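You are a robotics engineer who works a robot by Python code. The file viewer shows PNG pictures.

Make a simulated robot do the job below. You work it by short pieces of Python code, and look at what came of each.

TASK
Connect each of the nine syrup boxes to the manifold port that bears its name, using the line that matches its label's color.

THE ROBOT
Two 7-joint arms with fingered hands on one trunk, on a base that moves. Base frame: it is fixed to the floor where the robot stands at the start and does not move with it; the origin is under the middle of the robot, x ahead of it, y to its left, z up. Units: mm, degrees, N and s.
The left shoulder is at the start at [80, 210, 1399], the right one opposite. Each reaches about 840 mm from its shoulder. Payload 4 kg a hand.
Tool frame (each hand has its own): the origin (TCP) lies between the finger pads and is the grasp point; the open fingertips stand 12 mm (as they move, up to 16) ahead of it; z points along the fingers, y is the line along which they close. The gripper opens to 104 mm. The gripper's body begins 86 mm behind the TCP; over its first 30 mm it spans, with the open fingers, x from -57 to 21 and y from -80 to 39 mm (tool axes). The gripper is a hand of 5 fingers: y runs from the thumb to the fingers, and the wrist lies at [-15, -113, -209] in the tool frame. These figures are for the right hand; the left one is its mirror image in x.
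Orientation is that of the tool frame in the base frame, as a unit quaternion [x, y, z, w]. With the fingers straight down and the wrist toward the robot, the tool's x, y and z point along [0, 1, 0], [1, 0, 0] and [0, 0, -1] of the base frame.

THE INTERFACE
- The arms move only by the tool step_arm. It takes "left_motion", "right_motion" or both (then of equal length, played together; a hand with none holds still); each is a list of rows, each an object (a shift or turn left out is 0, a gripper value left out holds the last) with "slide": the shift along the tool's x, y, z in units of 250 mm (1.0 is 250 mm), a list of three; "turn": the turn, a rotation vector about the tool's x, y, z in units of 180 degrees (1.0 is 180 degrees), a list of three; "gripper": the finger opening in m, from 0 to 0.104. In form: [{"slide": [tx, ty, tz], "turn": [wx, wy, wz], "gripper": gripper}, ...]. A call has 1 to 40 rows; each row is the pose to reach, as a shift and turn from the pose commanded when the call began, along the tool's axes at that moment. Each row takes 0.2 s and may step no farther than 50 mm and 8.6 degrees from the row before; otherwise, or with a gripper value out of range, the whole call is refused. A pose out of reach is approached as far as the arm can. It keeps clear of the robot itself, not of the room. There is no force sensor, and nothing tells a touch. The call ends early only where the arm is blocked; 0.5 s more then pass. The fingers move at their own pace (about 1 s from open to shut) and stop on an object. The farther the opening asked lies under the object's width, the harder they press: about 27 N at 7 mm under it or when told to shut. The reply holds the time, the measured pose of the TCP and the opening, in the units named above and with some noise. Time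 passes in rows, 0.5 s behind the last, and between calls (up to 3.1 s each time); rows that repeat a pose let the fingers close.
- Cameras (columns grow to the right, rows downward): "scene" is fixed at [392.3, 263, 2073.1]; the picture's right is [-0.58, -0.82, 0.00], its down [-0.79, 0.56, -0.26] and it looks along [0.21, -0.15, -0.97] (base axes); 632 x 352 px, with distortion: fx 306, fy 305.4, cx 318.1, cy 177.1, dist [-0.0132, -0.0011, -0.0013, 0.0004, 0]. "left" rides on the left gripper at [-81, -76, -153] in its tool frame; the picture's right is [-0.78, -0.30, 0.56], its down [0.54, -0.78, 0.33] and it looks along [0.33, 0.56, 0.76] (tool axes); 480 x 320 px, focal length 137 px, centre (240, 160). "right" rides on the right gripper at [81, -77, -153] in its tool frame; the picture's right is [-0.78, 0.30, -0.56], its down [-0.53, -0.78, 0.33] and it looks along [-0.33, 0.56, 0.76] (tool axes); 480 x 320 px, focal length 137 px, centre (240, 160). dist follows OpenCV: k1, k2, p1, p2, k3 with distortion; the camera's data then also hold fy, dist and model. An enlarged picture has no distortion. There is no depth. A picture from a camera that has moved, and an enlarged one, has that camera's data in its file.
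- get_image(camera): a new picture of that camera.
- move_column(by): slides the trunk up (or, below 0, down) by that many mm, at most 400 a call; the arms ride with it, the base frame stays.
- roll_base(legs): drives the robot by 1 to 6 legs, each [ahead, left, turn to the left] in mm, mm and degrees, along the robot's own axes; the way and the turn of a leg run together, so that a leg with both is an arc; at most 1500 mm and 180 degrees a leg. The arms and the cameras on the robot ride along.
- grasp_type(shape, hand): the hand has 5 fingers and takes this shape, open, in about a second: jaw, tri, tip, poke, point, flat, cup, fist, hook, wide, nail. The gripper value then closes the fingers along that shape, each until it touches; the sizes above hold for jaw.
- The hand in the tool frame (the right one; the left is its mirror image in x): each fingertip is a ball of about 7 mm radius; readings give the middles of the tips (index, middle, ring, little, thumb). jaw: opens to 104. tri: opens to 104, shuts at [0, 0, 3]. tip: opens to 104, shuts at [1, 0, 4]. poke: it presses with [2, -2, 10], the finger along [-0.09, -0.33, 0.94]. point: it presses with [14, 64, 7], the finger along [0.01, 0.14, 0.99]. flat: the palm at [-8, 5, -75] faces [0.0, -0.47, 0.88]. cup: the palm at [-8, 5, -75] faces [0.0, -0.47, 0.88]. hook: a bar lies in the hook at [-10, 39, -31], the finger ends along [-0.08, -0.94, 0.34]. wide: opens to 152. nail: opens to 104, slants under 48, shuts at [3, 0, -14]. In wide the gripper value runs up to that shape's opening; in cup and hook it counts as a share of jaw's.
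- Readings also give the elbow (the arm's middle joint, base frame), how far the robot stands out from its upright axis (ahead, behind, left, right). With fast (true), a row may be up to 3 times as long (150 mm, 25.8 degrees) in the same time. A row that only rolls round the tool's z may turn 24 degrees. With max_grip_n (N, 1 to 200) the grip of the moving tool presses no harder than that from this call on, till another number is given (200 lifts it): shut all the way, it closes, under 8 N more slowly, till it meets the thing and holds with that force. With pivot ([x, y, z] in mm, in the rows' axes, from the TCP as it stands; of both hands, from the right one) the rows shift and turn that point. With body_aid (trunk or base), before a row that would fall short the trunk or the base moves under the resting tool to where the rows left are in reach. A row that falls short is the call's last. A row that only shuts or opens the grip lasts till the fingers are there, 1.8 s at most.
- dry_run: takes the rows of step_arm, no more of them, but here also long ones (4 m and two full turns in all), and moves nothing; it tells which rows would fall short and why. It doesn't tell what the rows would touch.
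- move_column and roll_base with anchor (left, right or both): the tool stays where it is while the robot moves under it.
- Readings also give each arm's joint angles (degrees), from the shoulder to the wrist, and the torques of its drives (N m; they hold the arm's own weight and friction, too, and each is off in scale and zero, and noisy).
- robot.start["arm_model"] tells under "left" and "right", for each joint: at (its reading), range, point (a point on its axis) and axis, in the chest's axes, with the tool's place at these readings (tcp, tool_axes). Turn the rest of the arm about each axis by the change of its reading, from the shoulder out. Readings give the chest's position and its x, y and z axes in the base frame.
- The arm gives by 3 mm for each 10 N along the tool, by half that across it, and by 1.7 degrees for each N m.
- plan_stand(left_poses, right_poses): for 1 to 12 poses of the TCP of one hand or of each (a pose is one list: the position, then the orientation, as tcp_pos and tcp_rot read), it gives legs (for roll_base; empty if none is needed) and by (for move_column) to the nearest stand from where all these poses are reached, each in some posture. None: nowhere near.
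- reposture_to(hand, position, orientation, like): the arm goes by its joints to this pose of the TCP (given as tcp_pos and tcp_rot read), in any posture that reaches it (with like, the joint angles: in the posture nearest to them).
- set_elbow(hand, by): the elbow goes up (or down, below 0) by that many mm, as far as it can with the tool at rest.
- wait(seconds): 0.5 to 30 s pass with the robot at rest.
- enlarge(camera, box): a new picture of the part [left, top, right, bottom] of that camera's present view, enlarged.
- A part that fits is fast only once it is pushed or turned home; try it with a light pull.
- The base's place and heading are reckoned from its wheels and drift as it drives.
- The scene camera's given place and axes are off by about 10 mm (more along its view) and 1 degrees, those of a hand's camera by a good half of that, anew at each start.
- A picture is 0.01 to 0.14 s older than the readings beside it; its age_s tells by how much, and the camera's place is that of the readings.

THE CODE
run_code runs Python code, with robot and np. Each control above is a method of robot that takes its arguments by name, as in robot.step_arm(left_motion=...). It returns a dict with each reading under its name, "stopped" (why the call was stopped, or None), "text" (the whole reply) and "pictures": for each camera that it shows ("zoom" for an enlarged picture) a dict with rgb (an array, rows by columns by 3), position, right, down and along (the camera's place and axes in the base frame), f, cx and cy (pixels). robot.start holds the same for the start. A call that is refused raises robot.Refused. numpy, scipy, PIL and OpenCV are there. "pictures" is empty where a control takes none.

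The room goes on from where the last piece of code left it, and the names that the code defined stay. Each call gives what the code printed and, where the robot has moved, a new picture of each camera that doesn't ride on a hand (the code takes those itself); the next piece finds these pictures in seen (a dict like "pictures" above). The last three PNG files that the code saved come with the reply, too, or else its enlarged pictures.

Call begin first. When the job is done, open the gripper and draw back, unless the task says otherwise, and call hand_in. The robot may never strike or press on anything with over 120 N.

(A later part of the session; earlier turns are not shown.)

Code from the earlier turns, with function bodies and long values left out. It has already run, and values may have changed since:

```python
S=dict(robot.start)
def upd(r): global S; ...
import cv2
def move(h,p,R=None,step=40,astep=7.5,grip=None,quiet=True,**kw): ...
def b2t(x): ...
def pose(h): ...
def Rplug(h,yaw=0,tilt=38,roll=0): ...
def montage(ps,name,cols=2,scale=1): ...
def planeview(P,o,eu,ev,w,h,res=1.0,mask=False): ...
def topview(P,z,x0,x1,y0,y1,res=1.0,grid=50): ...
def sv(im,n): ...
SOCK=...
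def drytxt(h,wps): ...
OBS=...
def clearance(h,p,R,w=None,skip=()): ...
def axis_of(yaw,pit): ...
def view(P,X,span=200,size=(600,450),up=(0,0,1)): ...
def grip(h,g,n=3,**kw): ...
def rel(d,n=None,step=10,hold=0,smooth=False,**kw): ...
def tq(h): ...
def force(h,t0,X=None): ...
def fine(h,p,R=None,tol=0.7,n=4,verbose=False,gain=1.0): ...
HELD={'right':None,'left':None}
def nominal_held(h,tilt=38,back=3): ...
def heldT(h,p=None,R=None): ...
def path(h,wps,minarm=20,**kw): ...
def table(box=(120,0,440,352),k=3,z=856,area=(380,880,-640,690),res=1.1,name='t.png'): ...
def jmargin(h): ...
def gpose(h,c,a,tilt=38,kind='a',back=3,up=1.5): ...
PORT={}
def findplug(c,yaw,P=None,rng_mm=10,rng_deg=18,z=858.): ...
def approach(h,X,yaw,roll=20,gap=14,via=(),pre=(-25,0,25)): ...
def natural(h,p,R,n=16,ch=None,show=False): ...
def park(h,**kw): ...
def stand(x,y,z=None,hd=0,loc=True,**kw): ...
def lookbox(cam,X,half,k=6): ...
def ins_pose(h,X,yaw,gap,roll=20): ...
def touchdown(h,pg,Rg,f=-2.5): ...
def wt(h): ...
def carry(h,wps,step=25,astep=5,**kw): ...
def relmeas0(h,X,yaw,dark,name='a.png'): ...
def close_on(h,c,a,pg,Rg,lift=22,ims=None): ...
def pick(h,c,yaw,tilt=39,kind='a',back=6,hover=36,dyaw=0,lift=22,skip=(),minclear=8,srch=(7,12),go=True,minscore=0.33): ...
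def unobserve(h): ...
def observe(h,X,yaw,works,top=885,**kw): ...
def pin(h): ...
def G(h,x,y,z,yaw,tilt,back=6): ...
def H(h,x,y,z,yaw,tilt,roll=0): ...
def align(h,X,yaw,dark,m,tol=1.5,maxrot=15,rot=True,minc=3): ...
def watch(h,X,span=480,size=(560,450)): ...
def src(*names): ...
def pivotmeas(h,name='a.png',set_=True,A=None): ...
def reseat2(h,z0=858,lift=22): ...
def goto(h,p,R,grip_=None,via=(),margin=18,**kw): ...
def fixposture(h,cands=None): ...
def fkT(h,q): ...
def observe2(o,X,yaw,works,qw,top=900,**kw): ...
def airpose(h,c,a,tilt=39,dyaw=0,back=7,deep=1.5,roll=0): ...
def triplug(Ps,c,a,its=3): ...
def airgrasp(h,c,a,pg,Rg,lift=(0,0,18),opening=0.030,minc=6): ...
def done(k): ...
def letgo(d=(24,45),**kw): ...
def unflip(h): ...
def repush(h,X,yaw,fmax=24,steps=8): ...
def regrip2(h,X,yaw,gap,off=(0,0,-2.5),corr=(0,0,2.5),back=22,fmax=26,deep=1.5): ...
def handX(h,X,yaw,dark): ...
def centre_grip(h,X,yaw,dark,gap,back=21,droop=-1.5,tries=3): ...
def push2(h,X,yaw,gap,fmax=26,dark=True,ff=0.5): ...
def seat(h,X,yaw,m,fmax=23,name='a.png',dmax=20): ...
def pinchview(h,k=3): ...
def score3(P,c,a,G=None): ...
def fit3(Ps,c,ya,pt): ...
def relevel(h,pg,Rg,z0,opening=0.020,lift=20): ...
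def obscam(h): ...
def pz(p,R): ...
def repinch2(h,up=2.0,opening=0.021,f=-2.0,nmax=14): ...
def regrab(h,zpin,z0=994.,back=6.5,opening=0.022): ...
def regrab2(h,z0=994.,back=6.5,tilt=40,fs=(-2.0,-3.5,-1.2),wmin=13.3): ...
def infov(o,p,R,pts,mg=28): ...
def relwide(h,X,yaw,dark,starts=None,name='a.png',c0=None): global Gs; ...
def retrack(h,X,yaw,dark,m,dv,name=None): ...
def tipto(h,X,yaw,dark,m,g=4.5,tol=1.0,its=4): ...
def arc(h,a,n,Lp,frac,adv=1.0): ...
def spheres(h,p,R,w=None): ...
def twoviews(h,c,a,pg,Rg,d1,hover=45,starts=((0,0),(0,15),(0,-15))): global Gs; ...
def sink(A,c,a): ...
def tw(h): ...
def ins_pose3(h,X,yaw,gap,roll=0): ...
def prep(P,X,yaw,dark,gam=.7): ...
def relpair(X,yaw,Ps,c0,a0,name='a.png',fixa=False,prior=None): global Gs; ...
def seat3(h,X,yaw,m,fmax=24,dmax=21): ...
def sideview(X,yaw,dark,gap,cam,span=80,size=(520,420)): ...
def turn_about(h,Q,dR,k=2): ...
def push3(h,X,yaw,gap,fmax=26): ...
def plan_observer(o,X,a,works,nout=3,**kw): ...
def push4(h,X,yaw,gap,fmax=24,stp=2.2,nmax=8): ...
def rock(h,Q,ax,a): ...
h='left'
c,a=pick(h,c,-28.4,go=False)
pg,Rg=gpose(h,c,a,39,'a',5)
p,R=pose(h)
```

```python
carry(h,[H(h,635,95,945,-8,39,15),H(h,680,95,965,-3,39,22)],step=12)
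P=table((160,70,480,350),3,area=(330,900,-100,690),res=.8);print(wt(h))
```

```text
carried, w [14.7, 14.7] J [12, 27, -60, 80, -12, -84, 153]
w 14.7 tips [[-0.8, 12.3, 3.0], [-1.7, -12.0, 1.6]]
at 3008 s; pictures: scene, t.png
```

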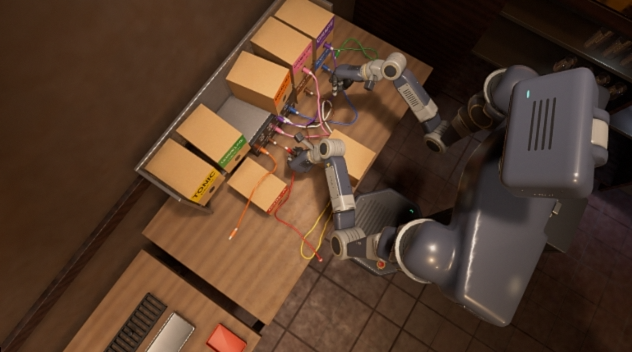

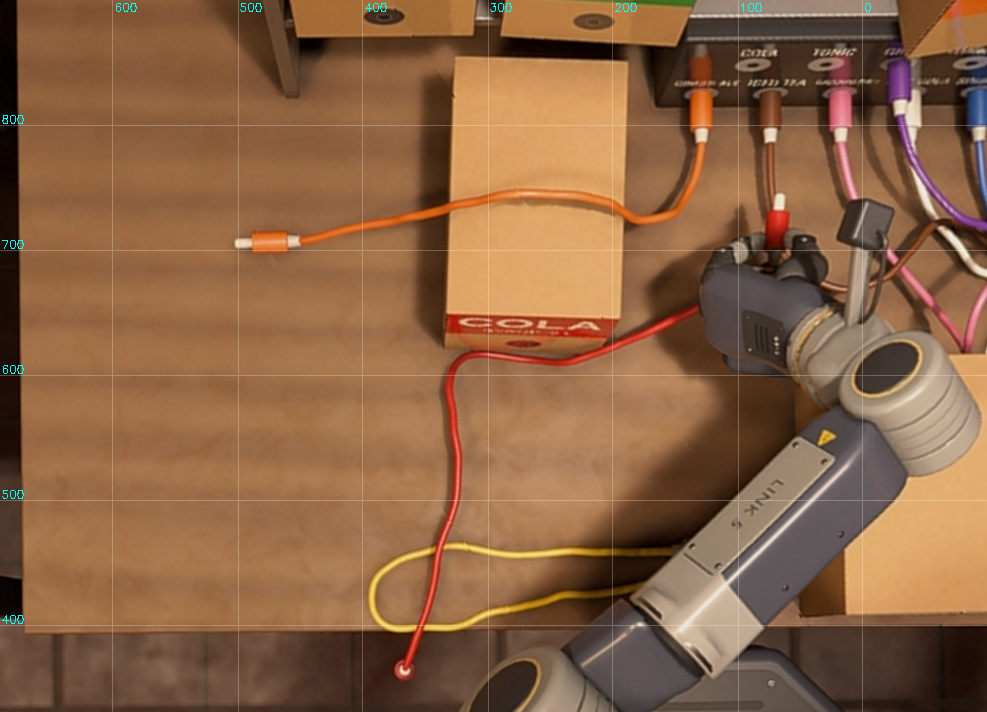

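```python
stand(195,-20,None,0,loc=False,anchor='left');stand(195,-20,1365,0,loc=False,anchor='left');print(S['left_joint angles'],wt(h))
t0=tq(h)
carry(h,[H(h,720,95,968,0,39,25),H(h,750,100,968,0,39,25)],step=8);print(force(h,t0))
P=table((160,70,480,350),3,area=(330,900,-100,690),res=.8);print(wt(h))
```

```text
chest [ 193.1  -19.1 1385.4] heading 1.3
chest [ 193.1  -21.3 1366.2] heading 1.3
[29.3, 11.0, -65.1, 97.6, -22.9, -86.1, 141.5] w 15.9 tips [[-1.5, 10.9, 3.3], [-1.5, -14.0, 3.1]]
carried, w [15.2, 15.0] J [19, 26, -57, 85, -10, -84, 147]
[5.2 0.5 1.6]
w 15.0 tips [[-0.9, 11.2, 3.3], [-3.7, -14.0, 2.1]]
at 3022 s; pictures: scene, t.png
```

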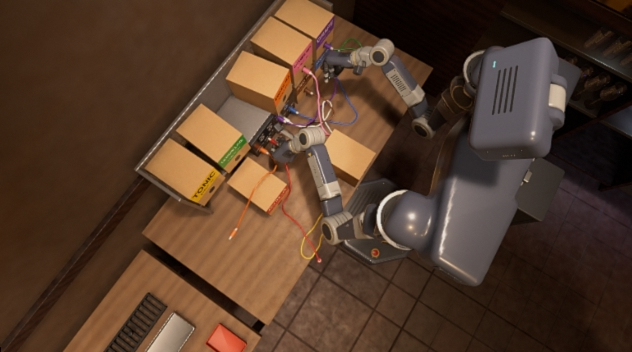

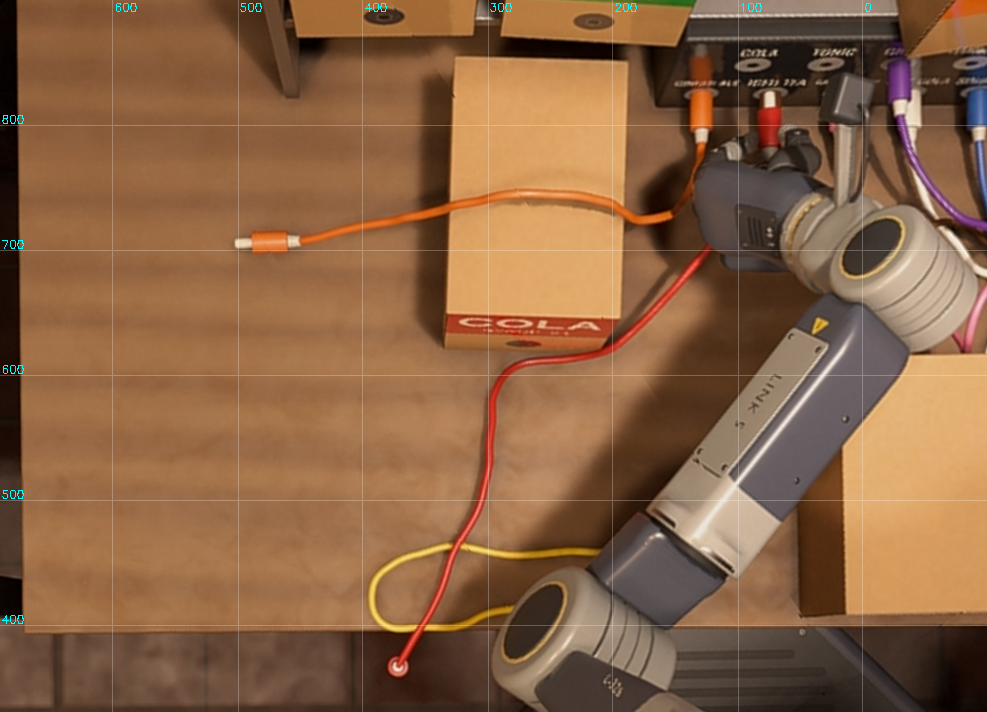

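```python
rel({'right':[-60,0,60]},step=20)
X=np.array(PORT['cola'],float);yaw=.6;dark=False;n=axis_of(yaw,0)
pivotmeas(h,set_=True)
w1=ins_pose(h,X,yaw,14,25);w2=ins_pose(h,X,yaw,-14,25)
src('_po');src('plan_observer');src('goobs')
```

```text
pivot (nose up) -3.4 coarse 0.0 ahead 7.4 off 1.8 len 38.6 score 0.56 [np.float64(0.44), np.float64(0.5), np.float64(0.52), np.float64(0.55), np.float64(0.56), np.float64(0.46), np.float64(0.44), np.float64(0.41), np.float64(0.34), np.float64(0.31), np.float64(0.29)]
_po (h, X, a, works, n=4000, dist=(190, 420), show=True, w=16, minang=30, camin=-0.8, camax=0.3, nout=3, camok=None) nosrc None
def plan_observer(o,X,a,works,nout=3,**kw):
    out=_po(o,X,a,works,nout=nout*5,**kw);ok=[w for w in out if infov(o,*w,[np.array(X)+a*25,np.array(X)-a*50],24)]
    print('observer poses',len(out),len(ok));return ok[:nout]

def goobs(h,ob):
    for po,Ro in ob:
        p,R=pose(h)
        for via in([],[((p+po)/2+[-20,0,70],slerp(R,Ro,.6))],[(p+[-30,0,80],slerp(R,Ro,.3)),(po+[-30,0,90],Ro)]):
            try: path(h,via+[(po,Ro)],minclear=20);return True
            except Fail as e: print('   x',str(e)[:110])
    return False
at 3026 s; pictures: scene, a.png
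```

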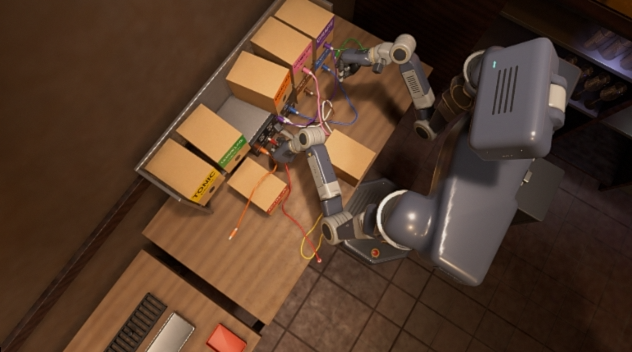

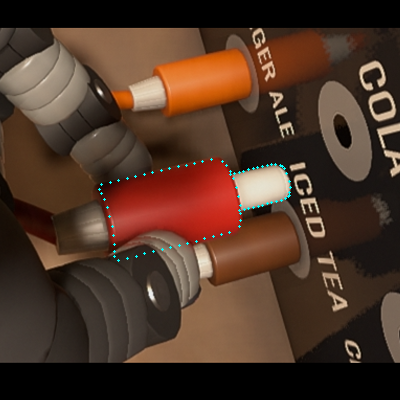

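```python
OBS['pinkc']=([700,-200,950],[815,-120,1050])
w1=ins_pose(h,X,yaw,14,25);w2=ins_pose(h,X,yaw,-14,25)
observe('right',X,yaw,[w1,w2],top=985,minang=28)
print(pose('right')[0])
w1,w2=approach(h,X,yaw,25,pre=(-6,0,12))
m=relmeas0(h,X,yaw,dark)
```

```text
observer poses 25 24
right at [ 666.3  -81.  1113.9] err [ 0.8 -1.2 -0.7] ang 0.2 clear (np.float64(44.5), 'pinkc', 17) J [20, 27, -10, 63, 105, -107, -125] elbow [ 389. -270. 1090.]
observer camera [ 606. -252. 1060.]
[ 666.3  -81.  1113.9]
clear (np.float64(34.5), 'cola', 4) (np.float64(16.2), 'lower', 0)
left at [762.2 107.  944.4] err [-0.   0.1  0. ] ang 0.3 clear (np.float64(34.5), 'cola', 4) J [19, 25, -59, 80, -14, -78, 153] elbow [ 374.  244. 1092.]
ok  gap 15.7 left -0.0 up 0.3 | yaw -0.1 pitch 0.7 | disc [0.84, 0.95] plug [0.54, 0.53] res 0.1 offpinch 2.4 ahead 8.4 w 16.2
at 3039 s; pictures: scene, a.png
```

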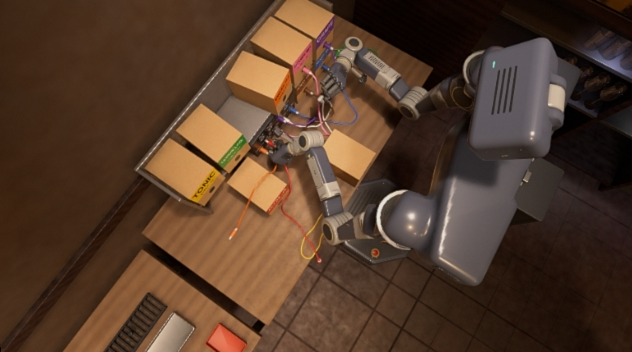

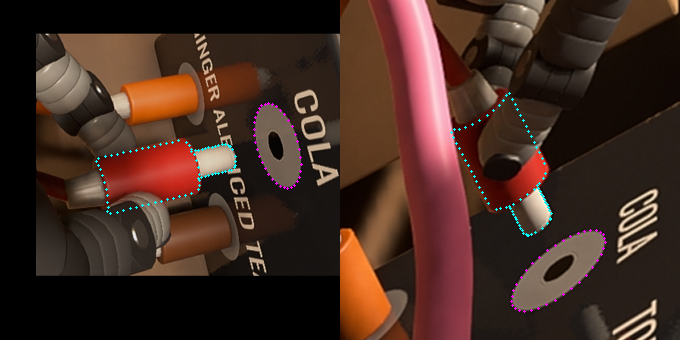

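```python
m=align(h,X,yaw,dark,m,maxrot=6,minc=4)
seat(h,X,yaw,m)
```

```text
ok  gap 5.8 left 0.6 up 0.3 | yaw 0.5 pitch 1.0 | disc [0.75, 0.83] plug [0.49, 0.48] res 0.1 offpinch 1.3 ahead 5.6 w 15.8
push (N, depth, Fz) [(3, 3.0, 0), (5, 4.7, -1), (5, 8.3, -1), (8, 8.8, -1), (11, 10.9, -1), (15, 10.7, -2), (10, 14.3, 0), (18, 14.8, -3)] F [18.2 -1.2 -2.7] w 13.7 tips [[-0.7, 11.1, 3.9], [-1.3, -13.0, 2.1]]
at 3053 s; pictures: scene, a.png
```

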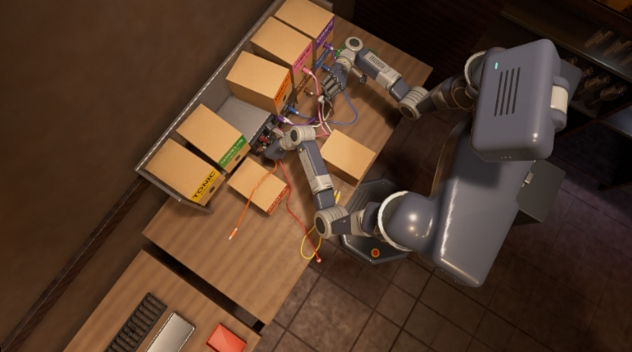

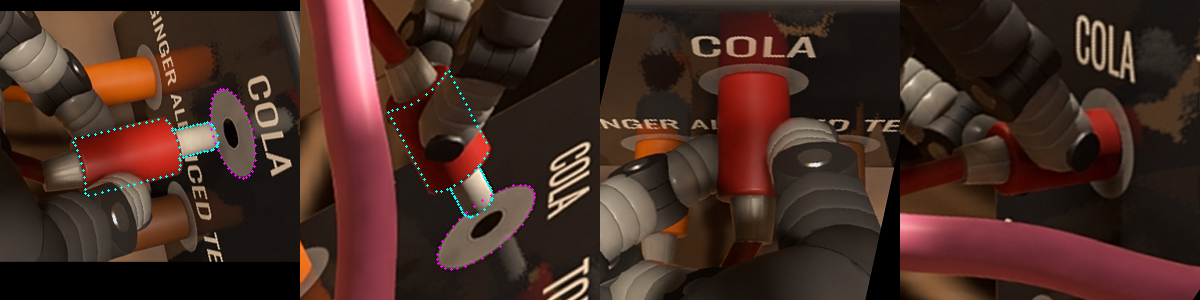

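```python
letgo();done('red-port')
```

```text
pull [18.1, 0.6, -2.1, -7.7] moved -2.1
11 ['blue-box', 'blue-port', 'brown-port', 'pink-port', 'white-port', 'orange-port', 'purple-port', 'purple-box', 'brown-box', 'pink-box', 'red-port']
at 3067 s; pictures: scene, a.png
```

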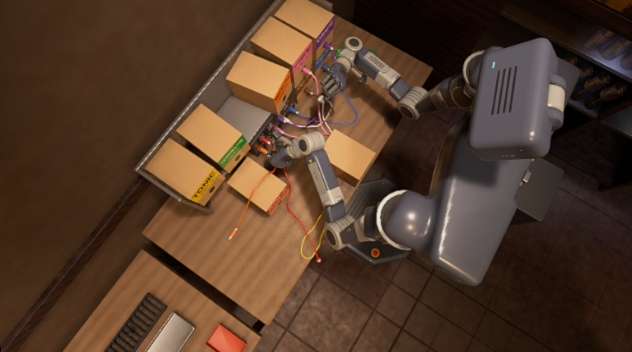

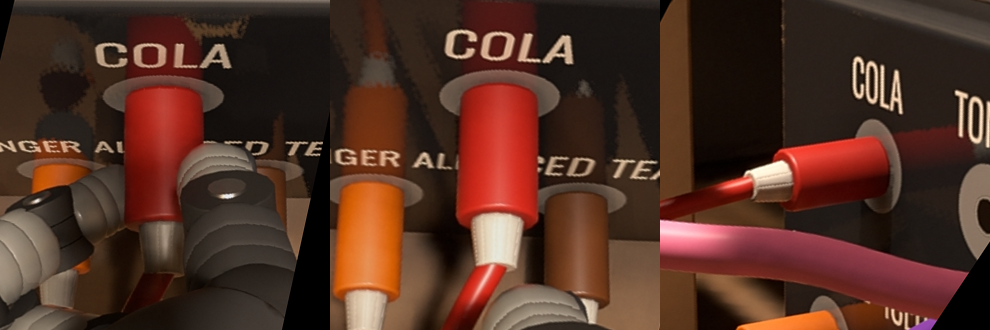

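```python
rel({h:[-40,0,50]},step=20)
goto(h,[600,480,1200],Rplug(h,-20,39),via=[(np.array([660,200,1120.]),Rplug(h,0,39))])
goto('right',[560,-250,1200],Rplug('right',20,39))
P=table((160,70,480,350),3,area=(330,900,-100,690),res=.8)
```

```text
(reposture: right hand would fall short: row 3 (row 3: the arm would meet the robot's body; short by 5 )
Traceback (most recent call last):
  File "code336", line 3, in <module>
    goto('right',[560,-250,1200],Rplug('right',20,39))
    ~~~~^^^^^^^^^^^^^^^^^^^^^^^^^^^^^^^^^^^^^^^^^^^^^^
  File "code177", line 2, in goto
    try: path(h,list(via)+[(p,R)],grip=grip_,quiet=True,**kw)
         ~~~~^^^^^^^^^^^^^^^^^^^^^^^^^^^^^^^^^^^^^^^^^^^^^^^^
  File "code44", line 13, in path
    return _path(h,wps,**kw)
  File "code20", line 35, in path
    if 'every row is in reach' not in t: raise Fail(t)
                                         ^^^^^^^^^^^^^
Fail: right hand would fall short: row 3 (row 3: the arm would meet the robot's body; short by 50.0 mm and 38.0 degrees; the last pose is in reach with the trunk moved by 100.0 mm; with body_aid the robot looks for a place from which the rows are in reach)
at 3076 s; pictures: scene
```

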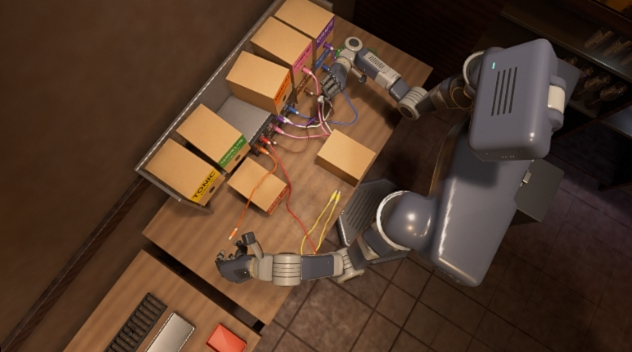

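```python
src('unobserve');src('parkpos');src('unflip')
unobserve('right');park('right',fw=400,side=340);print(S['right_joint angles'])
goto(h,[600,560,1250],Rplug(h,-20,39))
P=table((160,70,480,350),3,area=(330,900,-100,690),res=.8)
```

```text
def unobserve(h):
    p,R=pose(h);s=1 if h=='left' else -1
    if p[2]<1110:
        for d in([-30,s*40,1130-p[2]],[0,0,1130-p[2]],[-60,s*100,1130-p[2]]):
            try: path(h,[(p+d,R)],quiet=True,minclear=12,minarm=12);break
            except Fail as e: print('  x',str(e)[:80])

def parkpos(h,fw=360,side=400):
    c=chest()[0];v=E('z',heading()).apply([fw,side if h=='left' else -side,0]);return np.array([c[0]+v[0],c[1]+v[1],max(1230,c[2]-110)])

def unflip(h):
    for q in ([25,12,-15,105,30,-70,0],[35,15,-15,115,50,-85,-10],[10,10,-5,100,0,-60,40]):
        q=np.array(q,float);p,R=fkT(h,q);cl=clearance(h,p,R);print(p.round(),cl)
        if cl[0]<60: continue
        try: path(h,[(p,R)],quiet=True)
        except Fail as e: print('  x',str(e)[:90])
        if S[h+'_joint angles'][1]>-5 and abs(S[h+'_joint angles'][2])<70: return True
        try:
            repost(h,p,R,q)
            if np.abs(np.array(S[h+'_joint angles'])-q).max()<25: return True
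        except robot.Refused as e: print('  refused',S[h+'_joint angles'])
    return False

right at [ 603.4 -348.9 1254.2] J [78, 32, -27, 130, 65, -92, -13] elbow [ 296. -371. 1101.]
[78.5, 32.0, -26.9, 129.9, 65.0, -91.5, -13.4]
at 3089 s; pictures: scene, t.png
```

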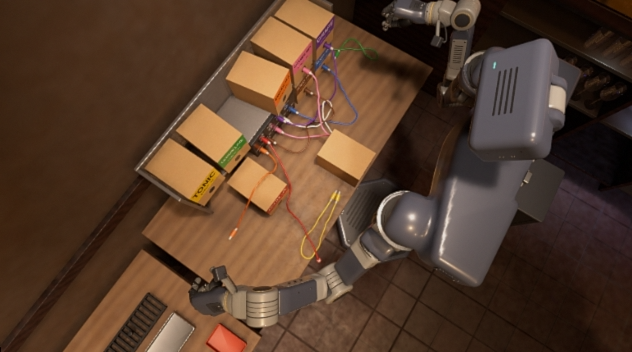

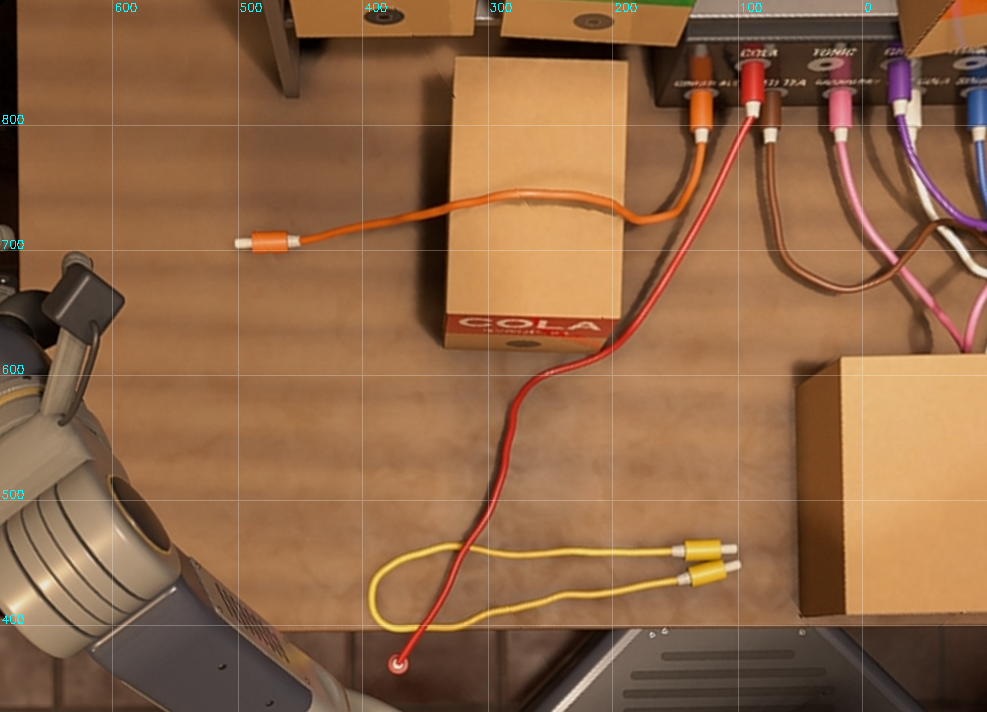

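```python
h='left'
goto(h,[560,380,1150],Rplug(h,-20,30))
stand(120,20,1385,0)
c=np.array([512.,295,856]);pg,Rg=G(h,*c,-20,25,back=0)
print(clearance(h,pg,Rg,26,('table',)),natural(h,pg,Rg,show=2))
goto(h,pg+[0,0,150],Rg,grip_=0.026)
path(h,[(pg+[0,0,45],Rg)],quiet=True,step=20)
A=lookbox(h,c,70);sv(topview(A,854,440,590,220,370,.3,20),'a.png');print(pose(h)[0],S['left_joint angles'],drytxt(h,[(pg-[0,0,5],Rg)]))
```

```text
drift [-1.85, 0.12, -0.03] n 232 med 0.34
chest [ 118.9   22.2 1385.1] heading 0.9
    35 48 [  5. -18.  -6.  92. -41. -46.  99.] [  82.  223. 1106.]
    35 46 [-34. -20.  19.  92. -37. -53. 112.] [  90.  291. 1109.]
(np.float64(92.1), 'cola', 0) [  5.1 -18.   -5.7  92.1 -40.8 -45.6  99.1]
left at [ 510.9  296.7 1012.3] J [-4, -17, 1, 121, -30, -72, 83] elbow [  89.  239. 1104.]
[508.3 295.3 905.1] [-5.6, -20.6, 1.5, 102.5, -35.8, -53.2, 96.3] every row is in reach
at 3112 s; pictures: scene, a.png
```

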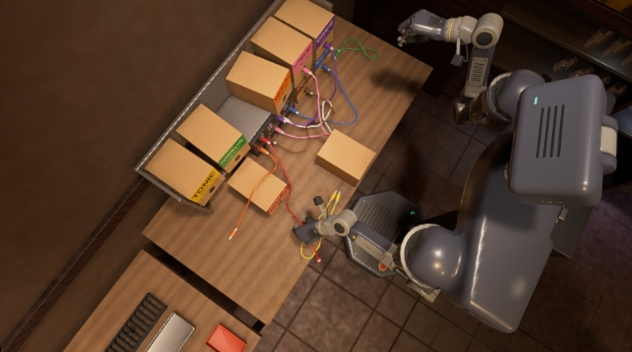

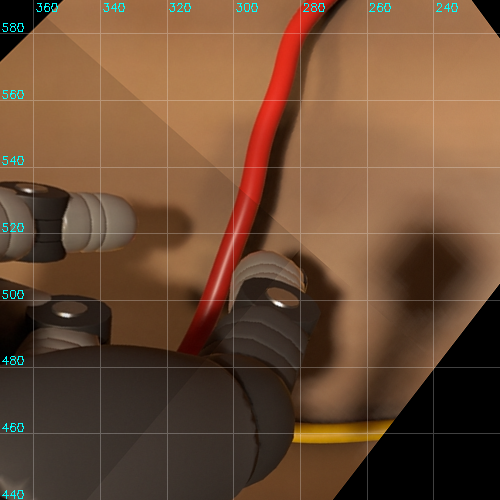

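```python
def hue_mask(im,col):
    hsv=cv2.cvtColor(im,cv2.COLOR_RGB2HSV).astype(int);H_,S_,V_=hsv[...,0],hsv[...,1],hsv[...,2];r,g,b=[im[...,i].astype(float)+1 for i in range(3)]
    if col=='red': return (r>2.6*g)&(r>50)
    if col=='green': return (g>1.0*r)&(g>1.3*b)&(g>25)
    if col=='yellow': return (g>0.68*r)&(b<0.3*g)&(r>60)
    if col=='orange': return (b<0.22*r)&(g<0.56*r)&(g>.22*r)&(r>120)
    if col=='white': return (b>0.62*r)&(r>150)
def cordat(Ps,c,yw,col,zs=np.arange(850,900,1.),half=25):
    a=axis_of(yw,0);l=np.array([-a[1],a[0],0]);ts=np.arange(-half,half,.3);out=[]
    for z in zs:
        v=[]
        for P in Ps:
            o=np.array([c[0],c[1],z]);im=planeview(P,o-l*half-a*1.5,l,a,2*half,3,.3);mk=hue_mask(im,col);w=mk.sum(0)
            v.append((np.arange(len(w))*.3-half)@w/w.sum() if w.sum()>20 else np.nan)
        out.append((abs(v[0]-v[1]),z,np.mean(v)))
    out=[o for o in out if o[0]==o[0]];d,z,t=min(out);return np.array([c[0],c[1],z])+l*t,round(d,2)
B=lookbox('scene',c,70)
for x_,y_ in((540,290),(525,293),(512,296),(500,300)): print(cordat([A,B],[x_,y_],-18,'red'))
```

```text
(array([538.8, 286.4, 874. ]), np.float64(0.1))
(array([523.6, 288.7, 877. ]), np.float64(0.09))
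(array([510.9, 292.7, 878. ]), np.float64(0.09))
(array([498.7, 296.1, 881. ]), np.float64(0.16))
at 3114 s; pictures: 3460_zoom.png
```

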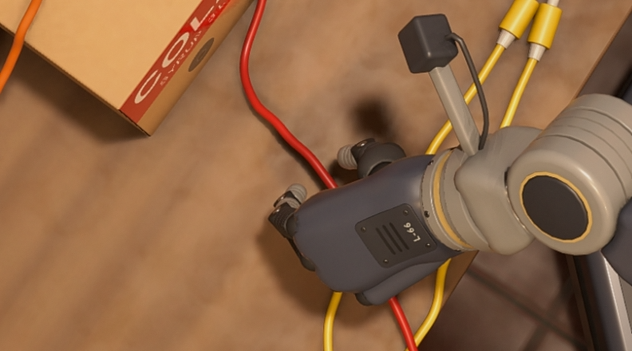

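```python
pg,Rg=G(h,511,293.5,874,-17,25,back=0)
move(h,pg+[0,0,15],Rg,step=10);fine(h,pg,Rg,tol=1.2,n=2,gain=.8)
im1=view(lookbox(h,pg,40),pg,70,(400,400))
grip(h,0.018,1);grip(h,0.0,6,max_grip_n=8);print(wt(h))
im2=view(lookbox(h,pg,40),pg,70,(400,400))
rel({h:[0,0,30]},step=6,hold=1);print(wt(h));p=pose(h)[0]
montage([im1,im2,view(lookbox(h,p,40),p,70,(400,400))],'a.png',3)
```

```text
w 0.1 tips [[-2.7, 7.5, 5.2], [-0.8, -9.9, 3.6]]
w 0.1 tips [[-2.7, 7.5, 5.2], [-0.8, -9.9, 3.6]]
at 3127 s; pictures: scene, a.png
```

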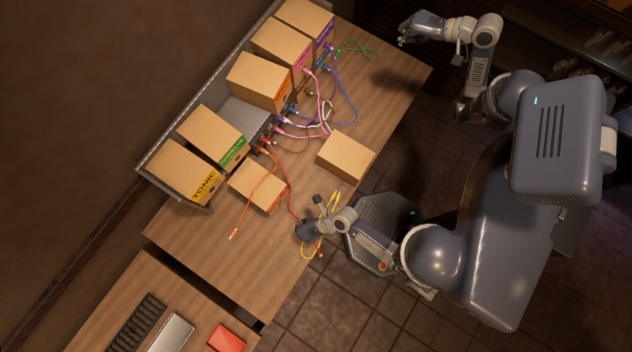

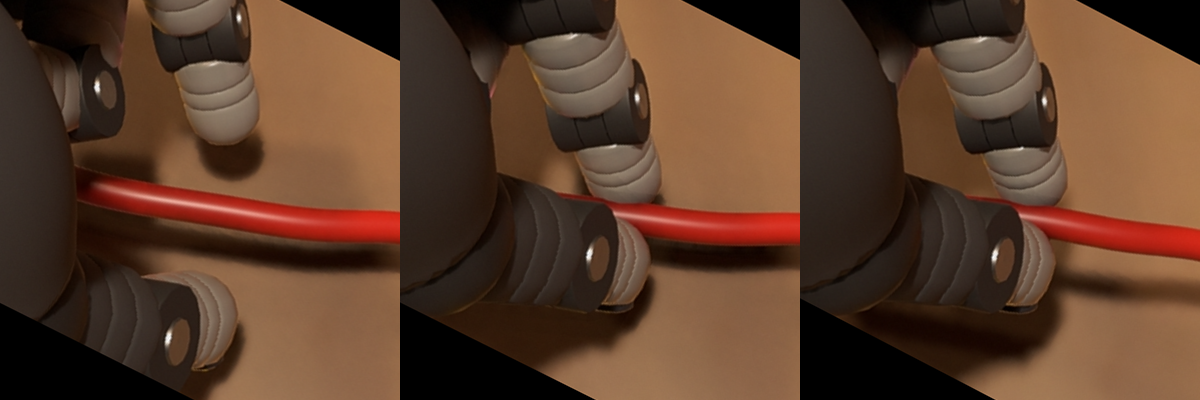

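```python
path(h,[H(h,520,310,975,-25,25,0)],step=10,quiet=True)
im1=view(lookbox('scene',np.array([470,340,900.]),170),np.array([470,340,900.]),340,(500,500))
path(h,[H(h,550,350,985,-55,25,0)],step=10,astep=4,quiet=True);print(wt(h),S['left_joint angles'])
montage([im1,view(lookbox('scene',np.array([500,400,900.]),190),np.array([500,400,900.]),380,(500,500))],'a.png',2)
```

```text
w 0.1 tips [[-2.7, 7.5, 5.2], [-0.8, -9.9, 3.6]] [-3.8, -5.8, 34.6, 106.2, 23.3, -61.9, 9.3]
at 3136 s; pictures: scene, a.png
```

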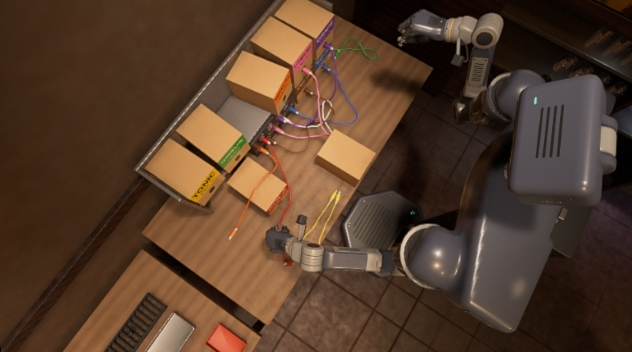

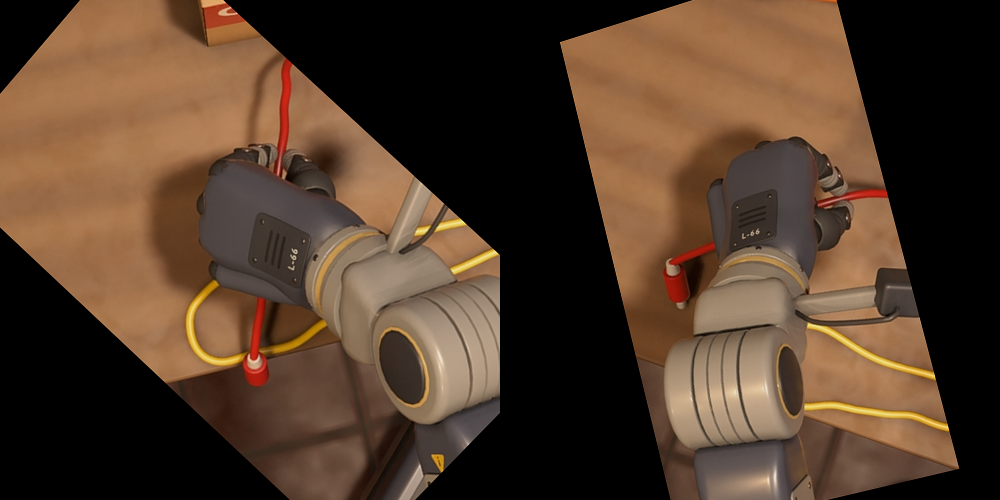

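```python
path(h,[H(h,560,360,1015,-75,25,0)],step=10,astep=4,quiet=True);upd(robot.wait(seconds=1.5))
def sc(c,r=120,sz=500): c=np.array(c,float);return view(lookbox('scene',c,r),c,2*r,(sz,sz))
im1=sc([530,450,900],130)
Pr=lookbox('right',np.array([530,450,900.]),200) if 0 else None
P=table((160,70,480,350),3,area=(380,800,100,690),res=.8)
```

```text
at 3146 s; pictures: scene, t.png
```

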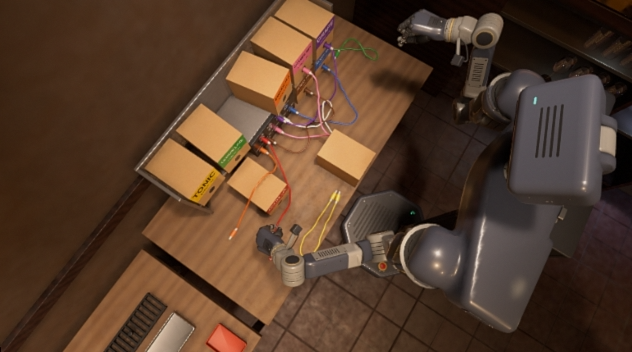

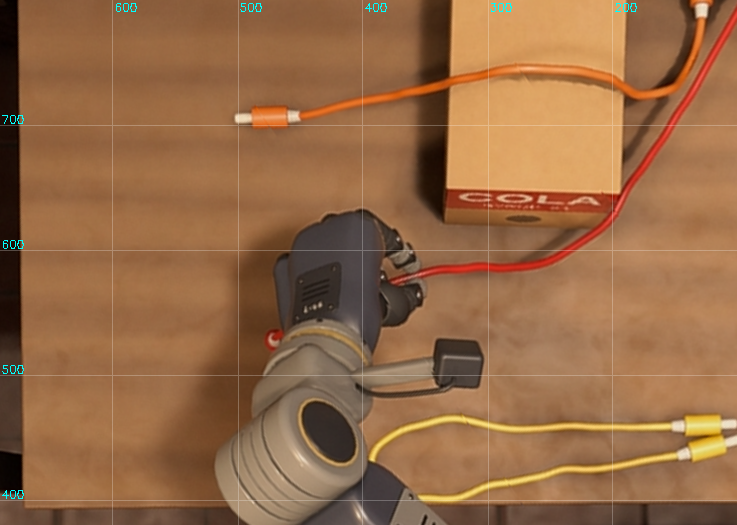

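```python
path(h,[H(h,555,350,975,-80,25,0),H(h,548,315,920,-88,25,0),H(h,545,290,868,-90,25,0)],step=9,astep=4,quiet=True,skip=('table',))
grip(h,0.024,3,max_grip_n=200);rel({h:[0,0,45]},step=10)
path(h,[H(h,560,480,1150,-60,30,0)],quiet=True)
goto(h,[600,560,1250],Rplug(h,-20,39))
P=table((160,70,480,350),3,area=(330,850,0,690),res=.8)
```

```text
at 3166 s; pictures: scene, t.png
```

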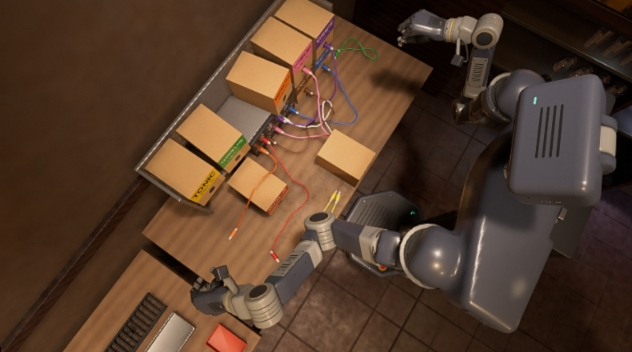

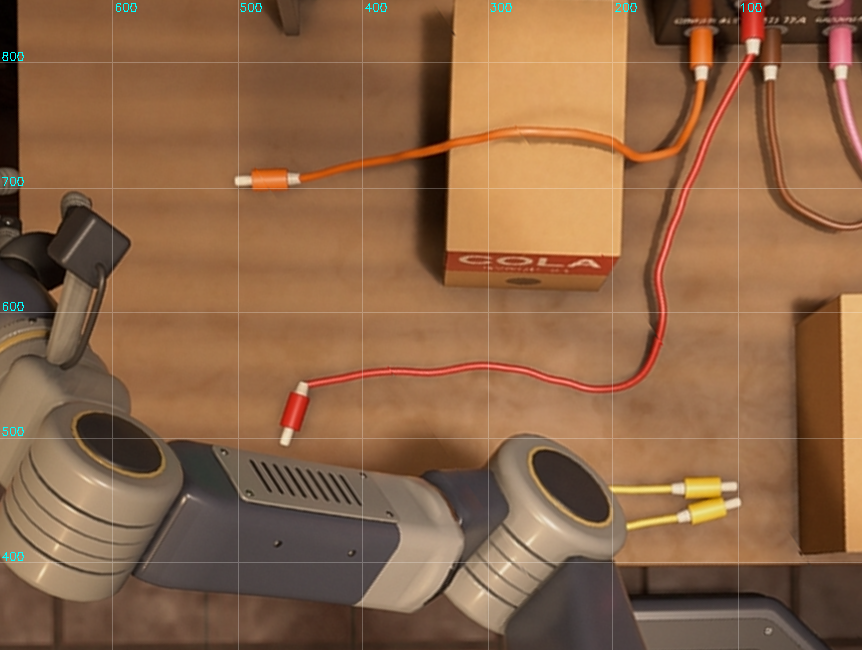

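```python
def cordpinch(h,c,yw,col,tilt=25,op=0.026,z=None,hover=45):
    c=np.array([c[0],c[1],856.]);pg,Rg=G(h,*c,yw,tilt,back=0);B=lookbox('scene',c,70)
    goto(h,pg+[0,0,150],Rg,grip_=op);path(h,[(pg+[0,0,hover],Rg)],quiet=True,step=20)
    A=lookbox(h,c,60);q,d=cordat([A,B],c,yw,col);print('cord',q,d)
    if z is not None: q[2]=z
    pg,Rg=G(h,q[0],q[1],max(856,q[2]-4),yw,tilt,back=0)
    if q[2]<866: move(h,pg+[0,0,22],Rg,step=12);pg,Rg=G(h,q[0],q[1],856,yw,tilt,back=0);print(touchdown(h,pg,Rg))
    else: move(h,pg+[0,0,15],Rg,step=10);fine(h,pg,Rg,tol=1.2,n=2,gain=.8)
    grip(h,0.018,1);grip(h,0.0,6,max_grip_n=8);rel({h:[0,0,6]},step=6,hold=1);p=pose(h)[0]
    montage([view(lookbox(h,p,40),p,70,(400,400))],'a.png',1);print(wt(h))
cordpinch(h,[552,385],-85,'red')
```

```text
cord [550.4 384.9 874. ] 0.05
w 0.3 tips [[-1.5, 3.1, 3.8], [0.8, -7.6, 2.4]]
at 3186 s; pictures: scene, a.png
```

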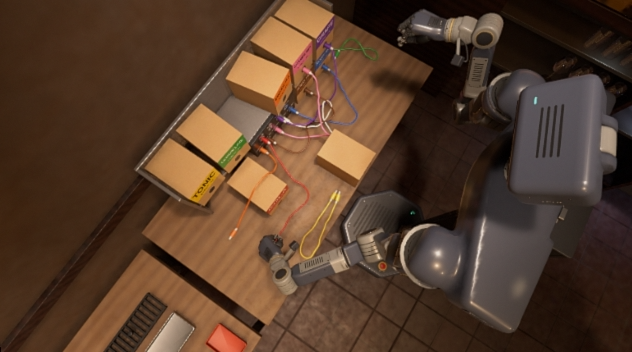

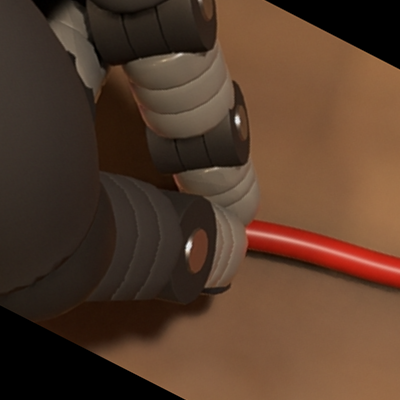

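```python
grip(h,0.026,3,max_grip_n=200);rel({h:[0,0,25]},step=10)
A=lookbox(h,np.array([552,385,856.]),60);q,d=cordat([A,A],[552,385],-85,'red',zs=[854.]);print(q)
pg,Rg=G(h,q[0],q[1],856,-85,25,back=0);move(h,pg+[0,0,22],Rg,step=12);print(touchdown(h,pg,Rg))
grip(h,0.018,1);grip(h,0.0,6,max_grip_n=8);rel({h:[0,0,6]},step=6,hold=1);p=pose(h)[0]
montage([view(lookbox(h,p,40),p,70,(400,400))],'a.png',1);print(wt(h))
```

```text
[557.5 385.5 854. ]
(np.float64(-7.0712516061407475), array([-0.6, -0.3,  1.5]))
w 6.3 tips [[-0.2, 9.1, 3.2], [-0.7, -8.4, 2.2]]
at 3207 s; pictures: scene, a.png
```

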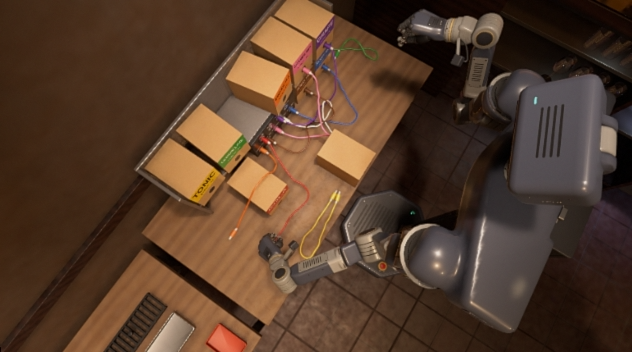

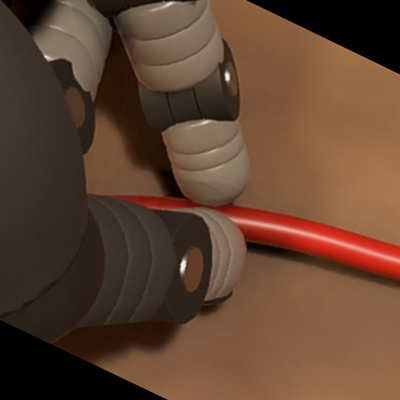

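```python
p,R=pose(h)
path(h,[(p+[-22,-72,0],R)],step=8,quiet=True,skip=('table',));rel({h:[0,0,-4]},hold=1)
grip(h,0.024,3,max_grip_n=200);rel({h:[0,0,45]},step=10)
path(h,[H(h,560,480,1150,-60,30,0)],quiet=True)
goto(h,[620,600,1250],Rplug(h,-20,39))
P=table((160,70,480,350),3,area=(330,850,0,690),res=.8)
```

```text
at 3228 s; pictures: scene, t.png
```

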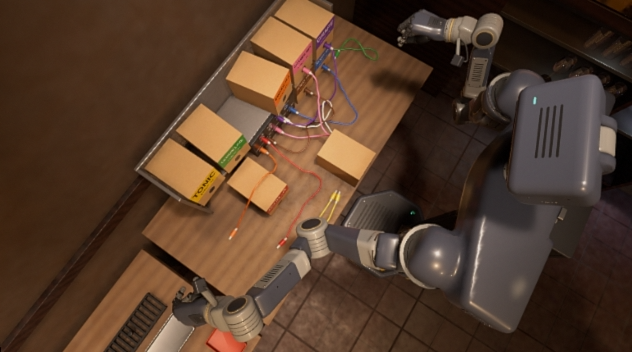

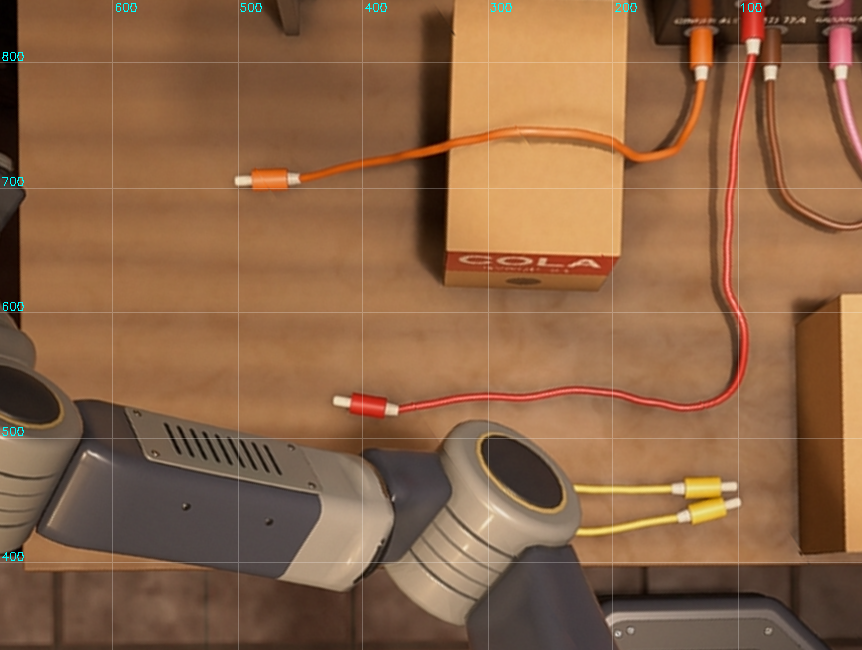

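```python
park('left',fw=360,side=340);grip('left',0.0);stand(110,440,1385,0);h='right'
c,yw=findplug([527,396],80)
pg,Rg=G(h,c[0],c[1],858,yw,39);print(natural(h,pg,Rg,show=2))
X,yaw=SOCK['cola'];X=np.array(X,float);dark=True;n=axis_of(yaw,0);HELD[h]=nominal_held(h,39,6)
for r in (10,20,30): print(r,natural(h,*ins_pose(h,X,yaw,-14,r),show=1))
goto(h,pg+[0,0,200],Rg,grip_=0.034)
c,a=pick(h,c,yw,go=False);print(S['right_joint angles'],jmargin(h))
```

```text
left at [ 477.2  366.2 1274.1] J [92, 31, -29, 134, 75, -94, -15] elbow [ 179.  369. 1117.]
drift [4.69, -5.38, -0.06] n 129 med 0.23
chest [ 103.2  446.7 1385.5] heading 1.7
found [525.7 395.5 858. ] yaw 80.8 score 0.61
    35 53 [ -8. -13.   1.  83.  42. -27.   0.] [ 103.  225. 1097.]
    35 53 [  1. -13.  -5.  83.  42. -29.  -3.] [ 101.  236. 1097.]
[ -7.7 -12.6   1.4  83.   41.9 -27.3   0.5]
    26 26 [-15.   4.  -9.  77. -44. -71. 146.] [ 186.  235. 1085.]
10 [-15.2   3.6  -8.8  77.3 -44.1 -70.6 145.7]
    31 31 [-14.   1.  -4.  82. -35. -64. 141.] [ 172.  232. 1085.]
20 [-13.5   0.9  -4.4  82.2 -34.5 -64.5 140.9]
    35 40 [ 51.  -2. -60.  85. -24. -58. 132.] [ 158.  244. 1086.]
30 [ 51.   -2.4 -60.   85.3 -24.  -58.2 132.3]
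plug [524.6 394.  860. ] yaw 80.8 score 0.56
[53.6, -25.0, -34.2, 93.9, 38.1, -46.3, -22.2] 41.0
at 3254 s; pictures: scene, a.png
```

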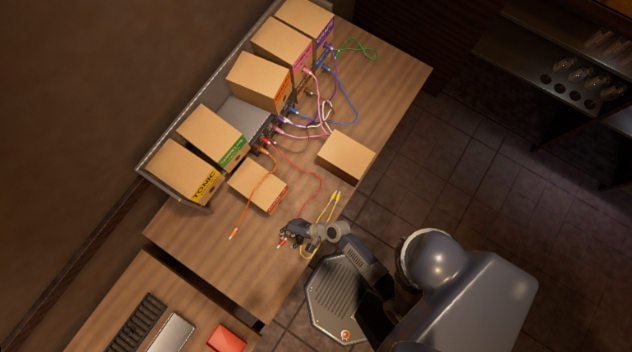

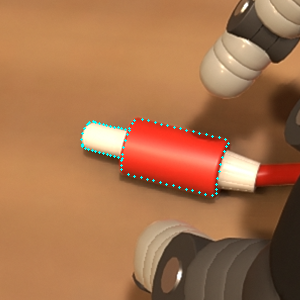

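```python
pg,Rg=gpose(h,c,a,39,'a',6)
close_on(h,c+[0,0,1],a,pg,Rg,22)
if S['right_gripper_width']>13.4:
    carry(h,[H(h,530,340,895,45,39,10),H(h,545,285,897,5,39,22)],step=12)
    pivotmeas(h,set_=True)
```

```text
touch F -5.7 err [ 0.1 -1.5 -0.7] w 10.8 w 8.2 tips [[1.3, 9.8, 4.1], [1.5, -14.5, 2.9]]
at 3279 s; pictures: scene, a.png
```

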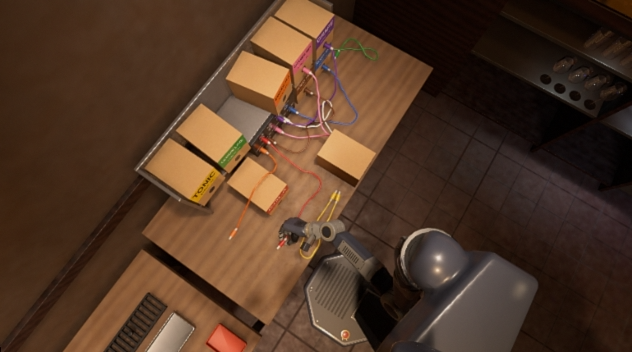

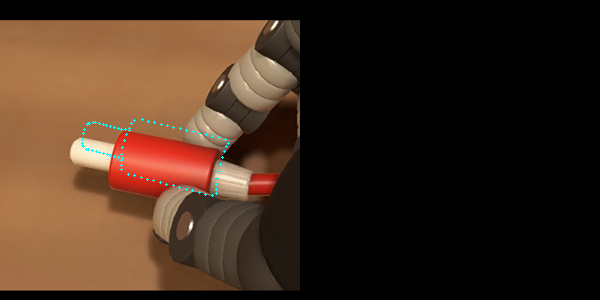

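```python
rel({h:[0,0,-20]},step=6,hold=1);grip(h,0.032,3);rel({h:[0,0,30]},step=8,hold=1)
c,a=pick(h,c+a*3,80,go=False)
pg,Rg=gpose(h,c,a,39,'a',4.5)
close_on(h,c+[0,0,1],a,pg,Rg,22)
```

```text
plug [523.9 396.8 860. ] yaw 97.9 score 0.59
touch F -6.2 err [ 0.2 -1.7 -0.6] w 15.1 w 14.4 tips [[1.7, 10.9, 3.7], [0.7, -13.7, 1.9]]
at 3306 s; pictures: scene, a.png
```

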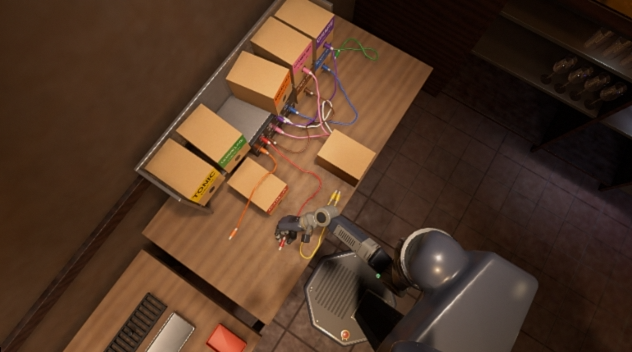

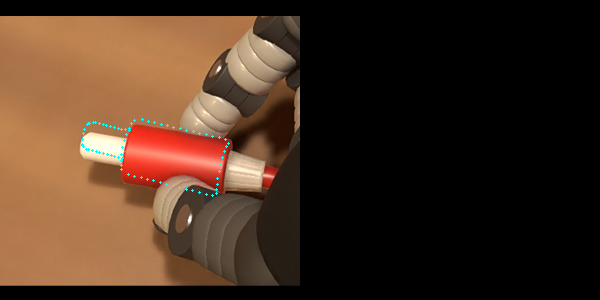

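```python
carry(h,[H(h,530,345,895,55,39,8),H(h,540,290,897,10,39,20),H(h,548,277,895,-2,39,22)],step=12)
pivotmeas(h,set_=True);print(pose(h)[0])
w1=ins_pose(h,X,yaw,14,22);w2=ins_pose(h,X,yaw,-14,22)
observe('left',X,yaw,[w1,w2],top=880,minang=30)
```

```text
carried, w [14.0, 14.0, 14.0] J [105, -61, -43, 92, -32, -16, 54]
pivot (nose up) -11.7 coarse 0.0 ahead 2.6 off 0.4 len 40.5 score 0.52 [np.float64(0.37), np.float64(0.44), np.float64(0.45), np.float64(0.47), np.float64(0.52), np.float64(0.41), np.float64(0.31), np.float64(0.25), np.float64(0.21), np.float64(0.17), np.float64(0.11)]
[549.4 278.  894.1]
observer poses 25 19
left at [710.  412.5 968.5] err [ 0.5 -1.1 -2.3] ang 0.1 clear (np.float64(49.4), 'table', 20) J [16, 30, -53, 54, 113, -33, -159] elbow [ 306.  715. 1120.]
observer camera [560. 528. 955.]
at 3321 s; pictures: scene, a.png
```

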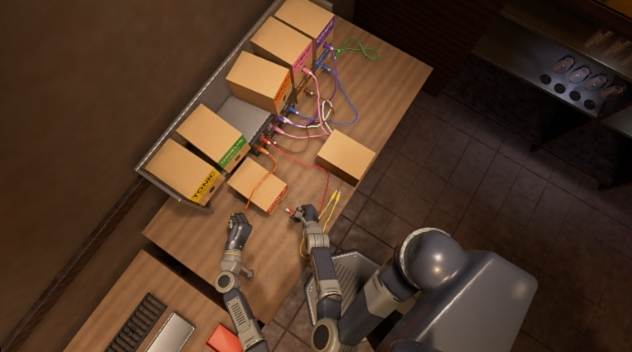

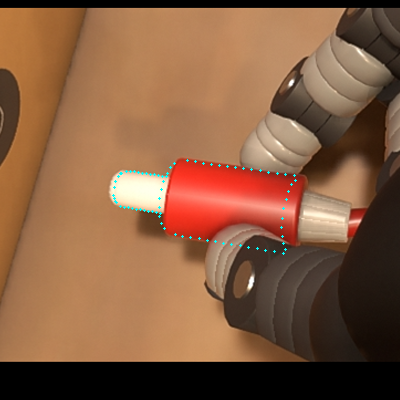

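```python
HELD[h]=nominal_held(h,39,4.5);cH,aH=heldT(h)
m=relmeas0(h,X,yaw,dark)
w1=ins_pose(h,X,yaw,14,22);w2=ins_pose(h,X,yaw,-14,22)
print(drytxt(h,[w1,(w2[0]+n*14,w2[1])]),clearance(h,*w2,12),b2t(S['right_elbow']))
```

```text
ok  gap 36.2 left 6.6 up 6.9 | yaw 5.2 pitch 2.4 | disc [0.88, 0.93] plug [0.52, 0.43] res 0.1 offpinch 2.9 ahead 3.2 w 14.0
every row is in reach (np.float64(7.7), 'cola', 1) [ 235.   506.  1252.7]
at 3327 s; pictures: scene, a.png
```

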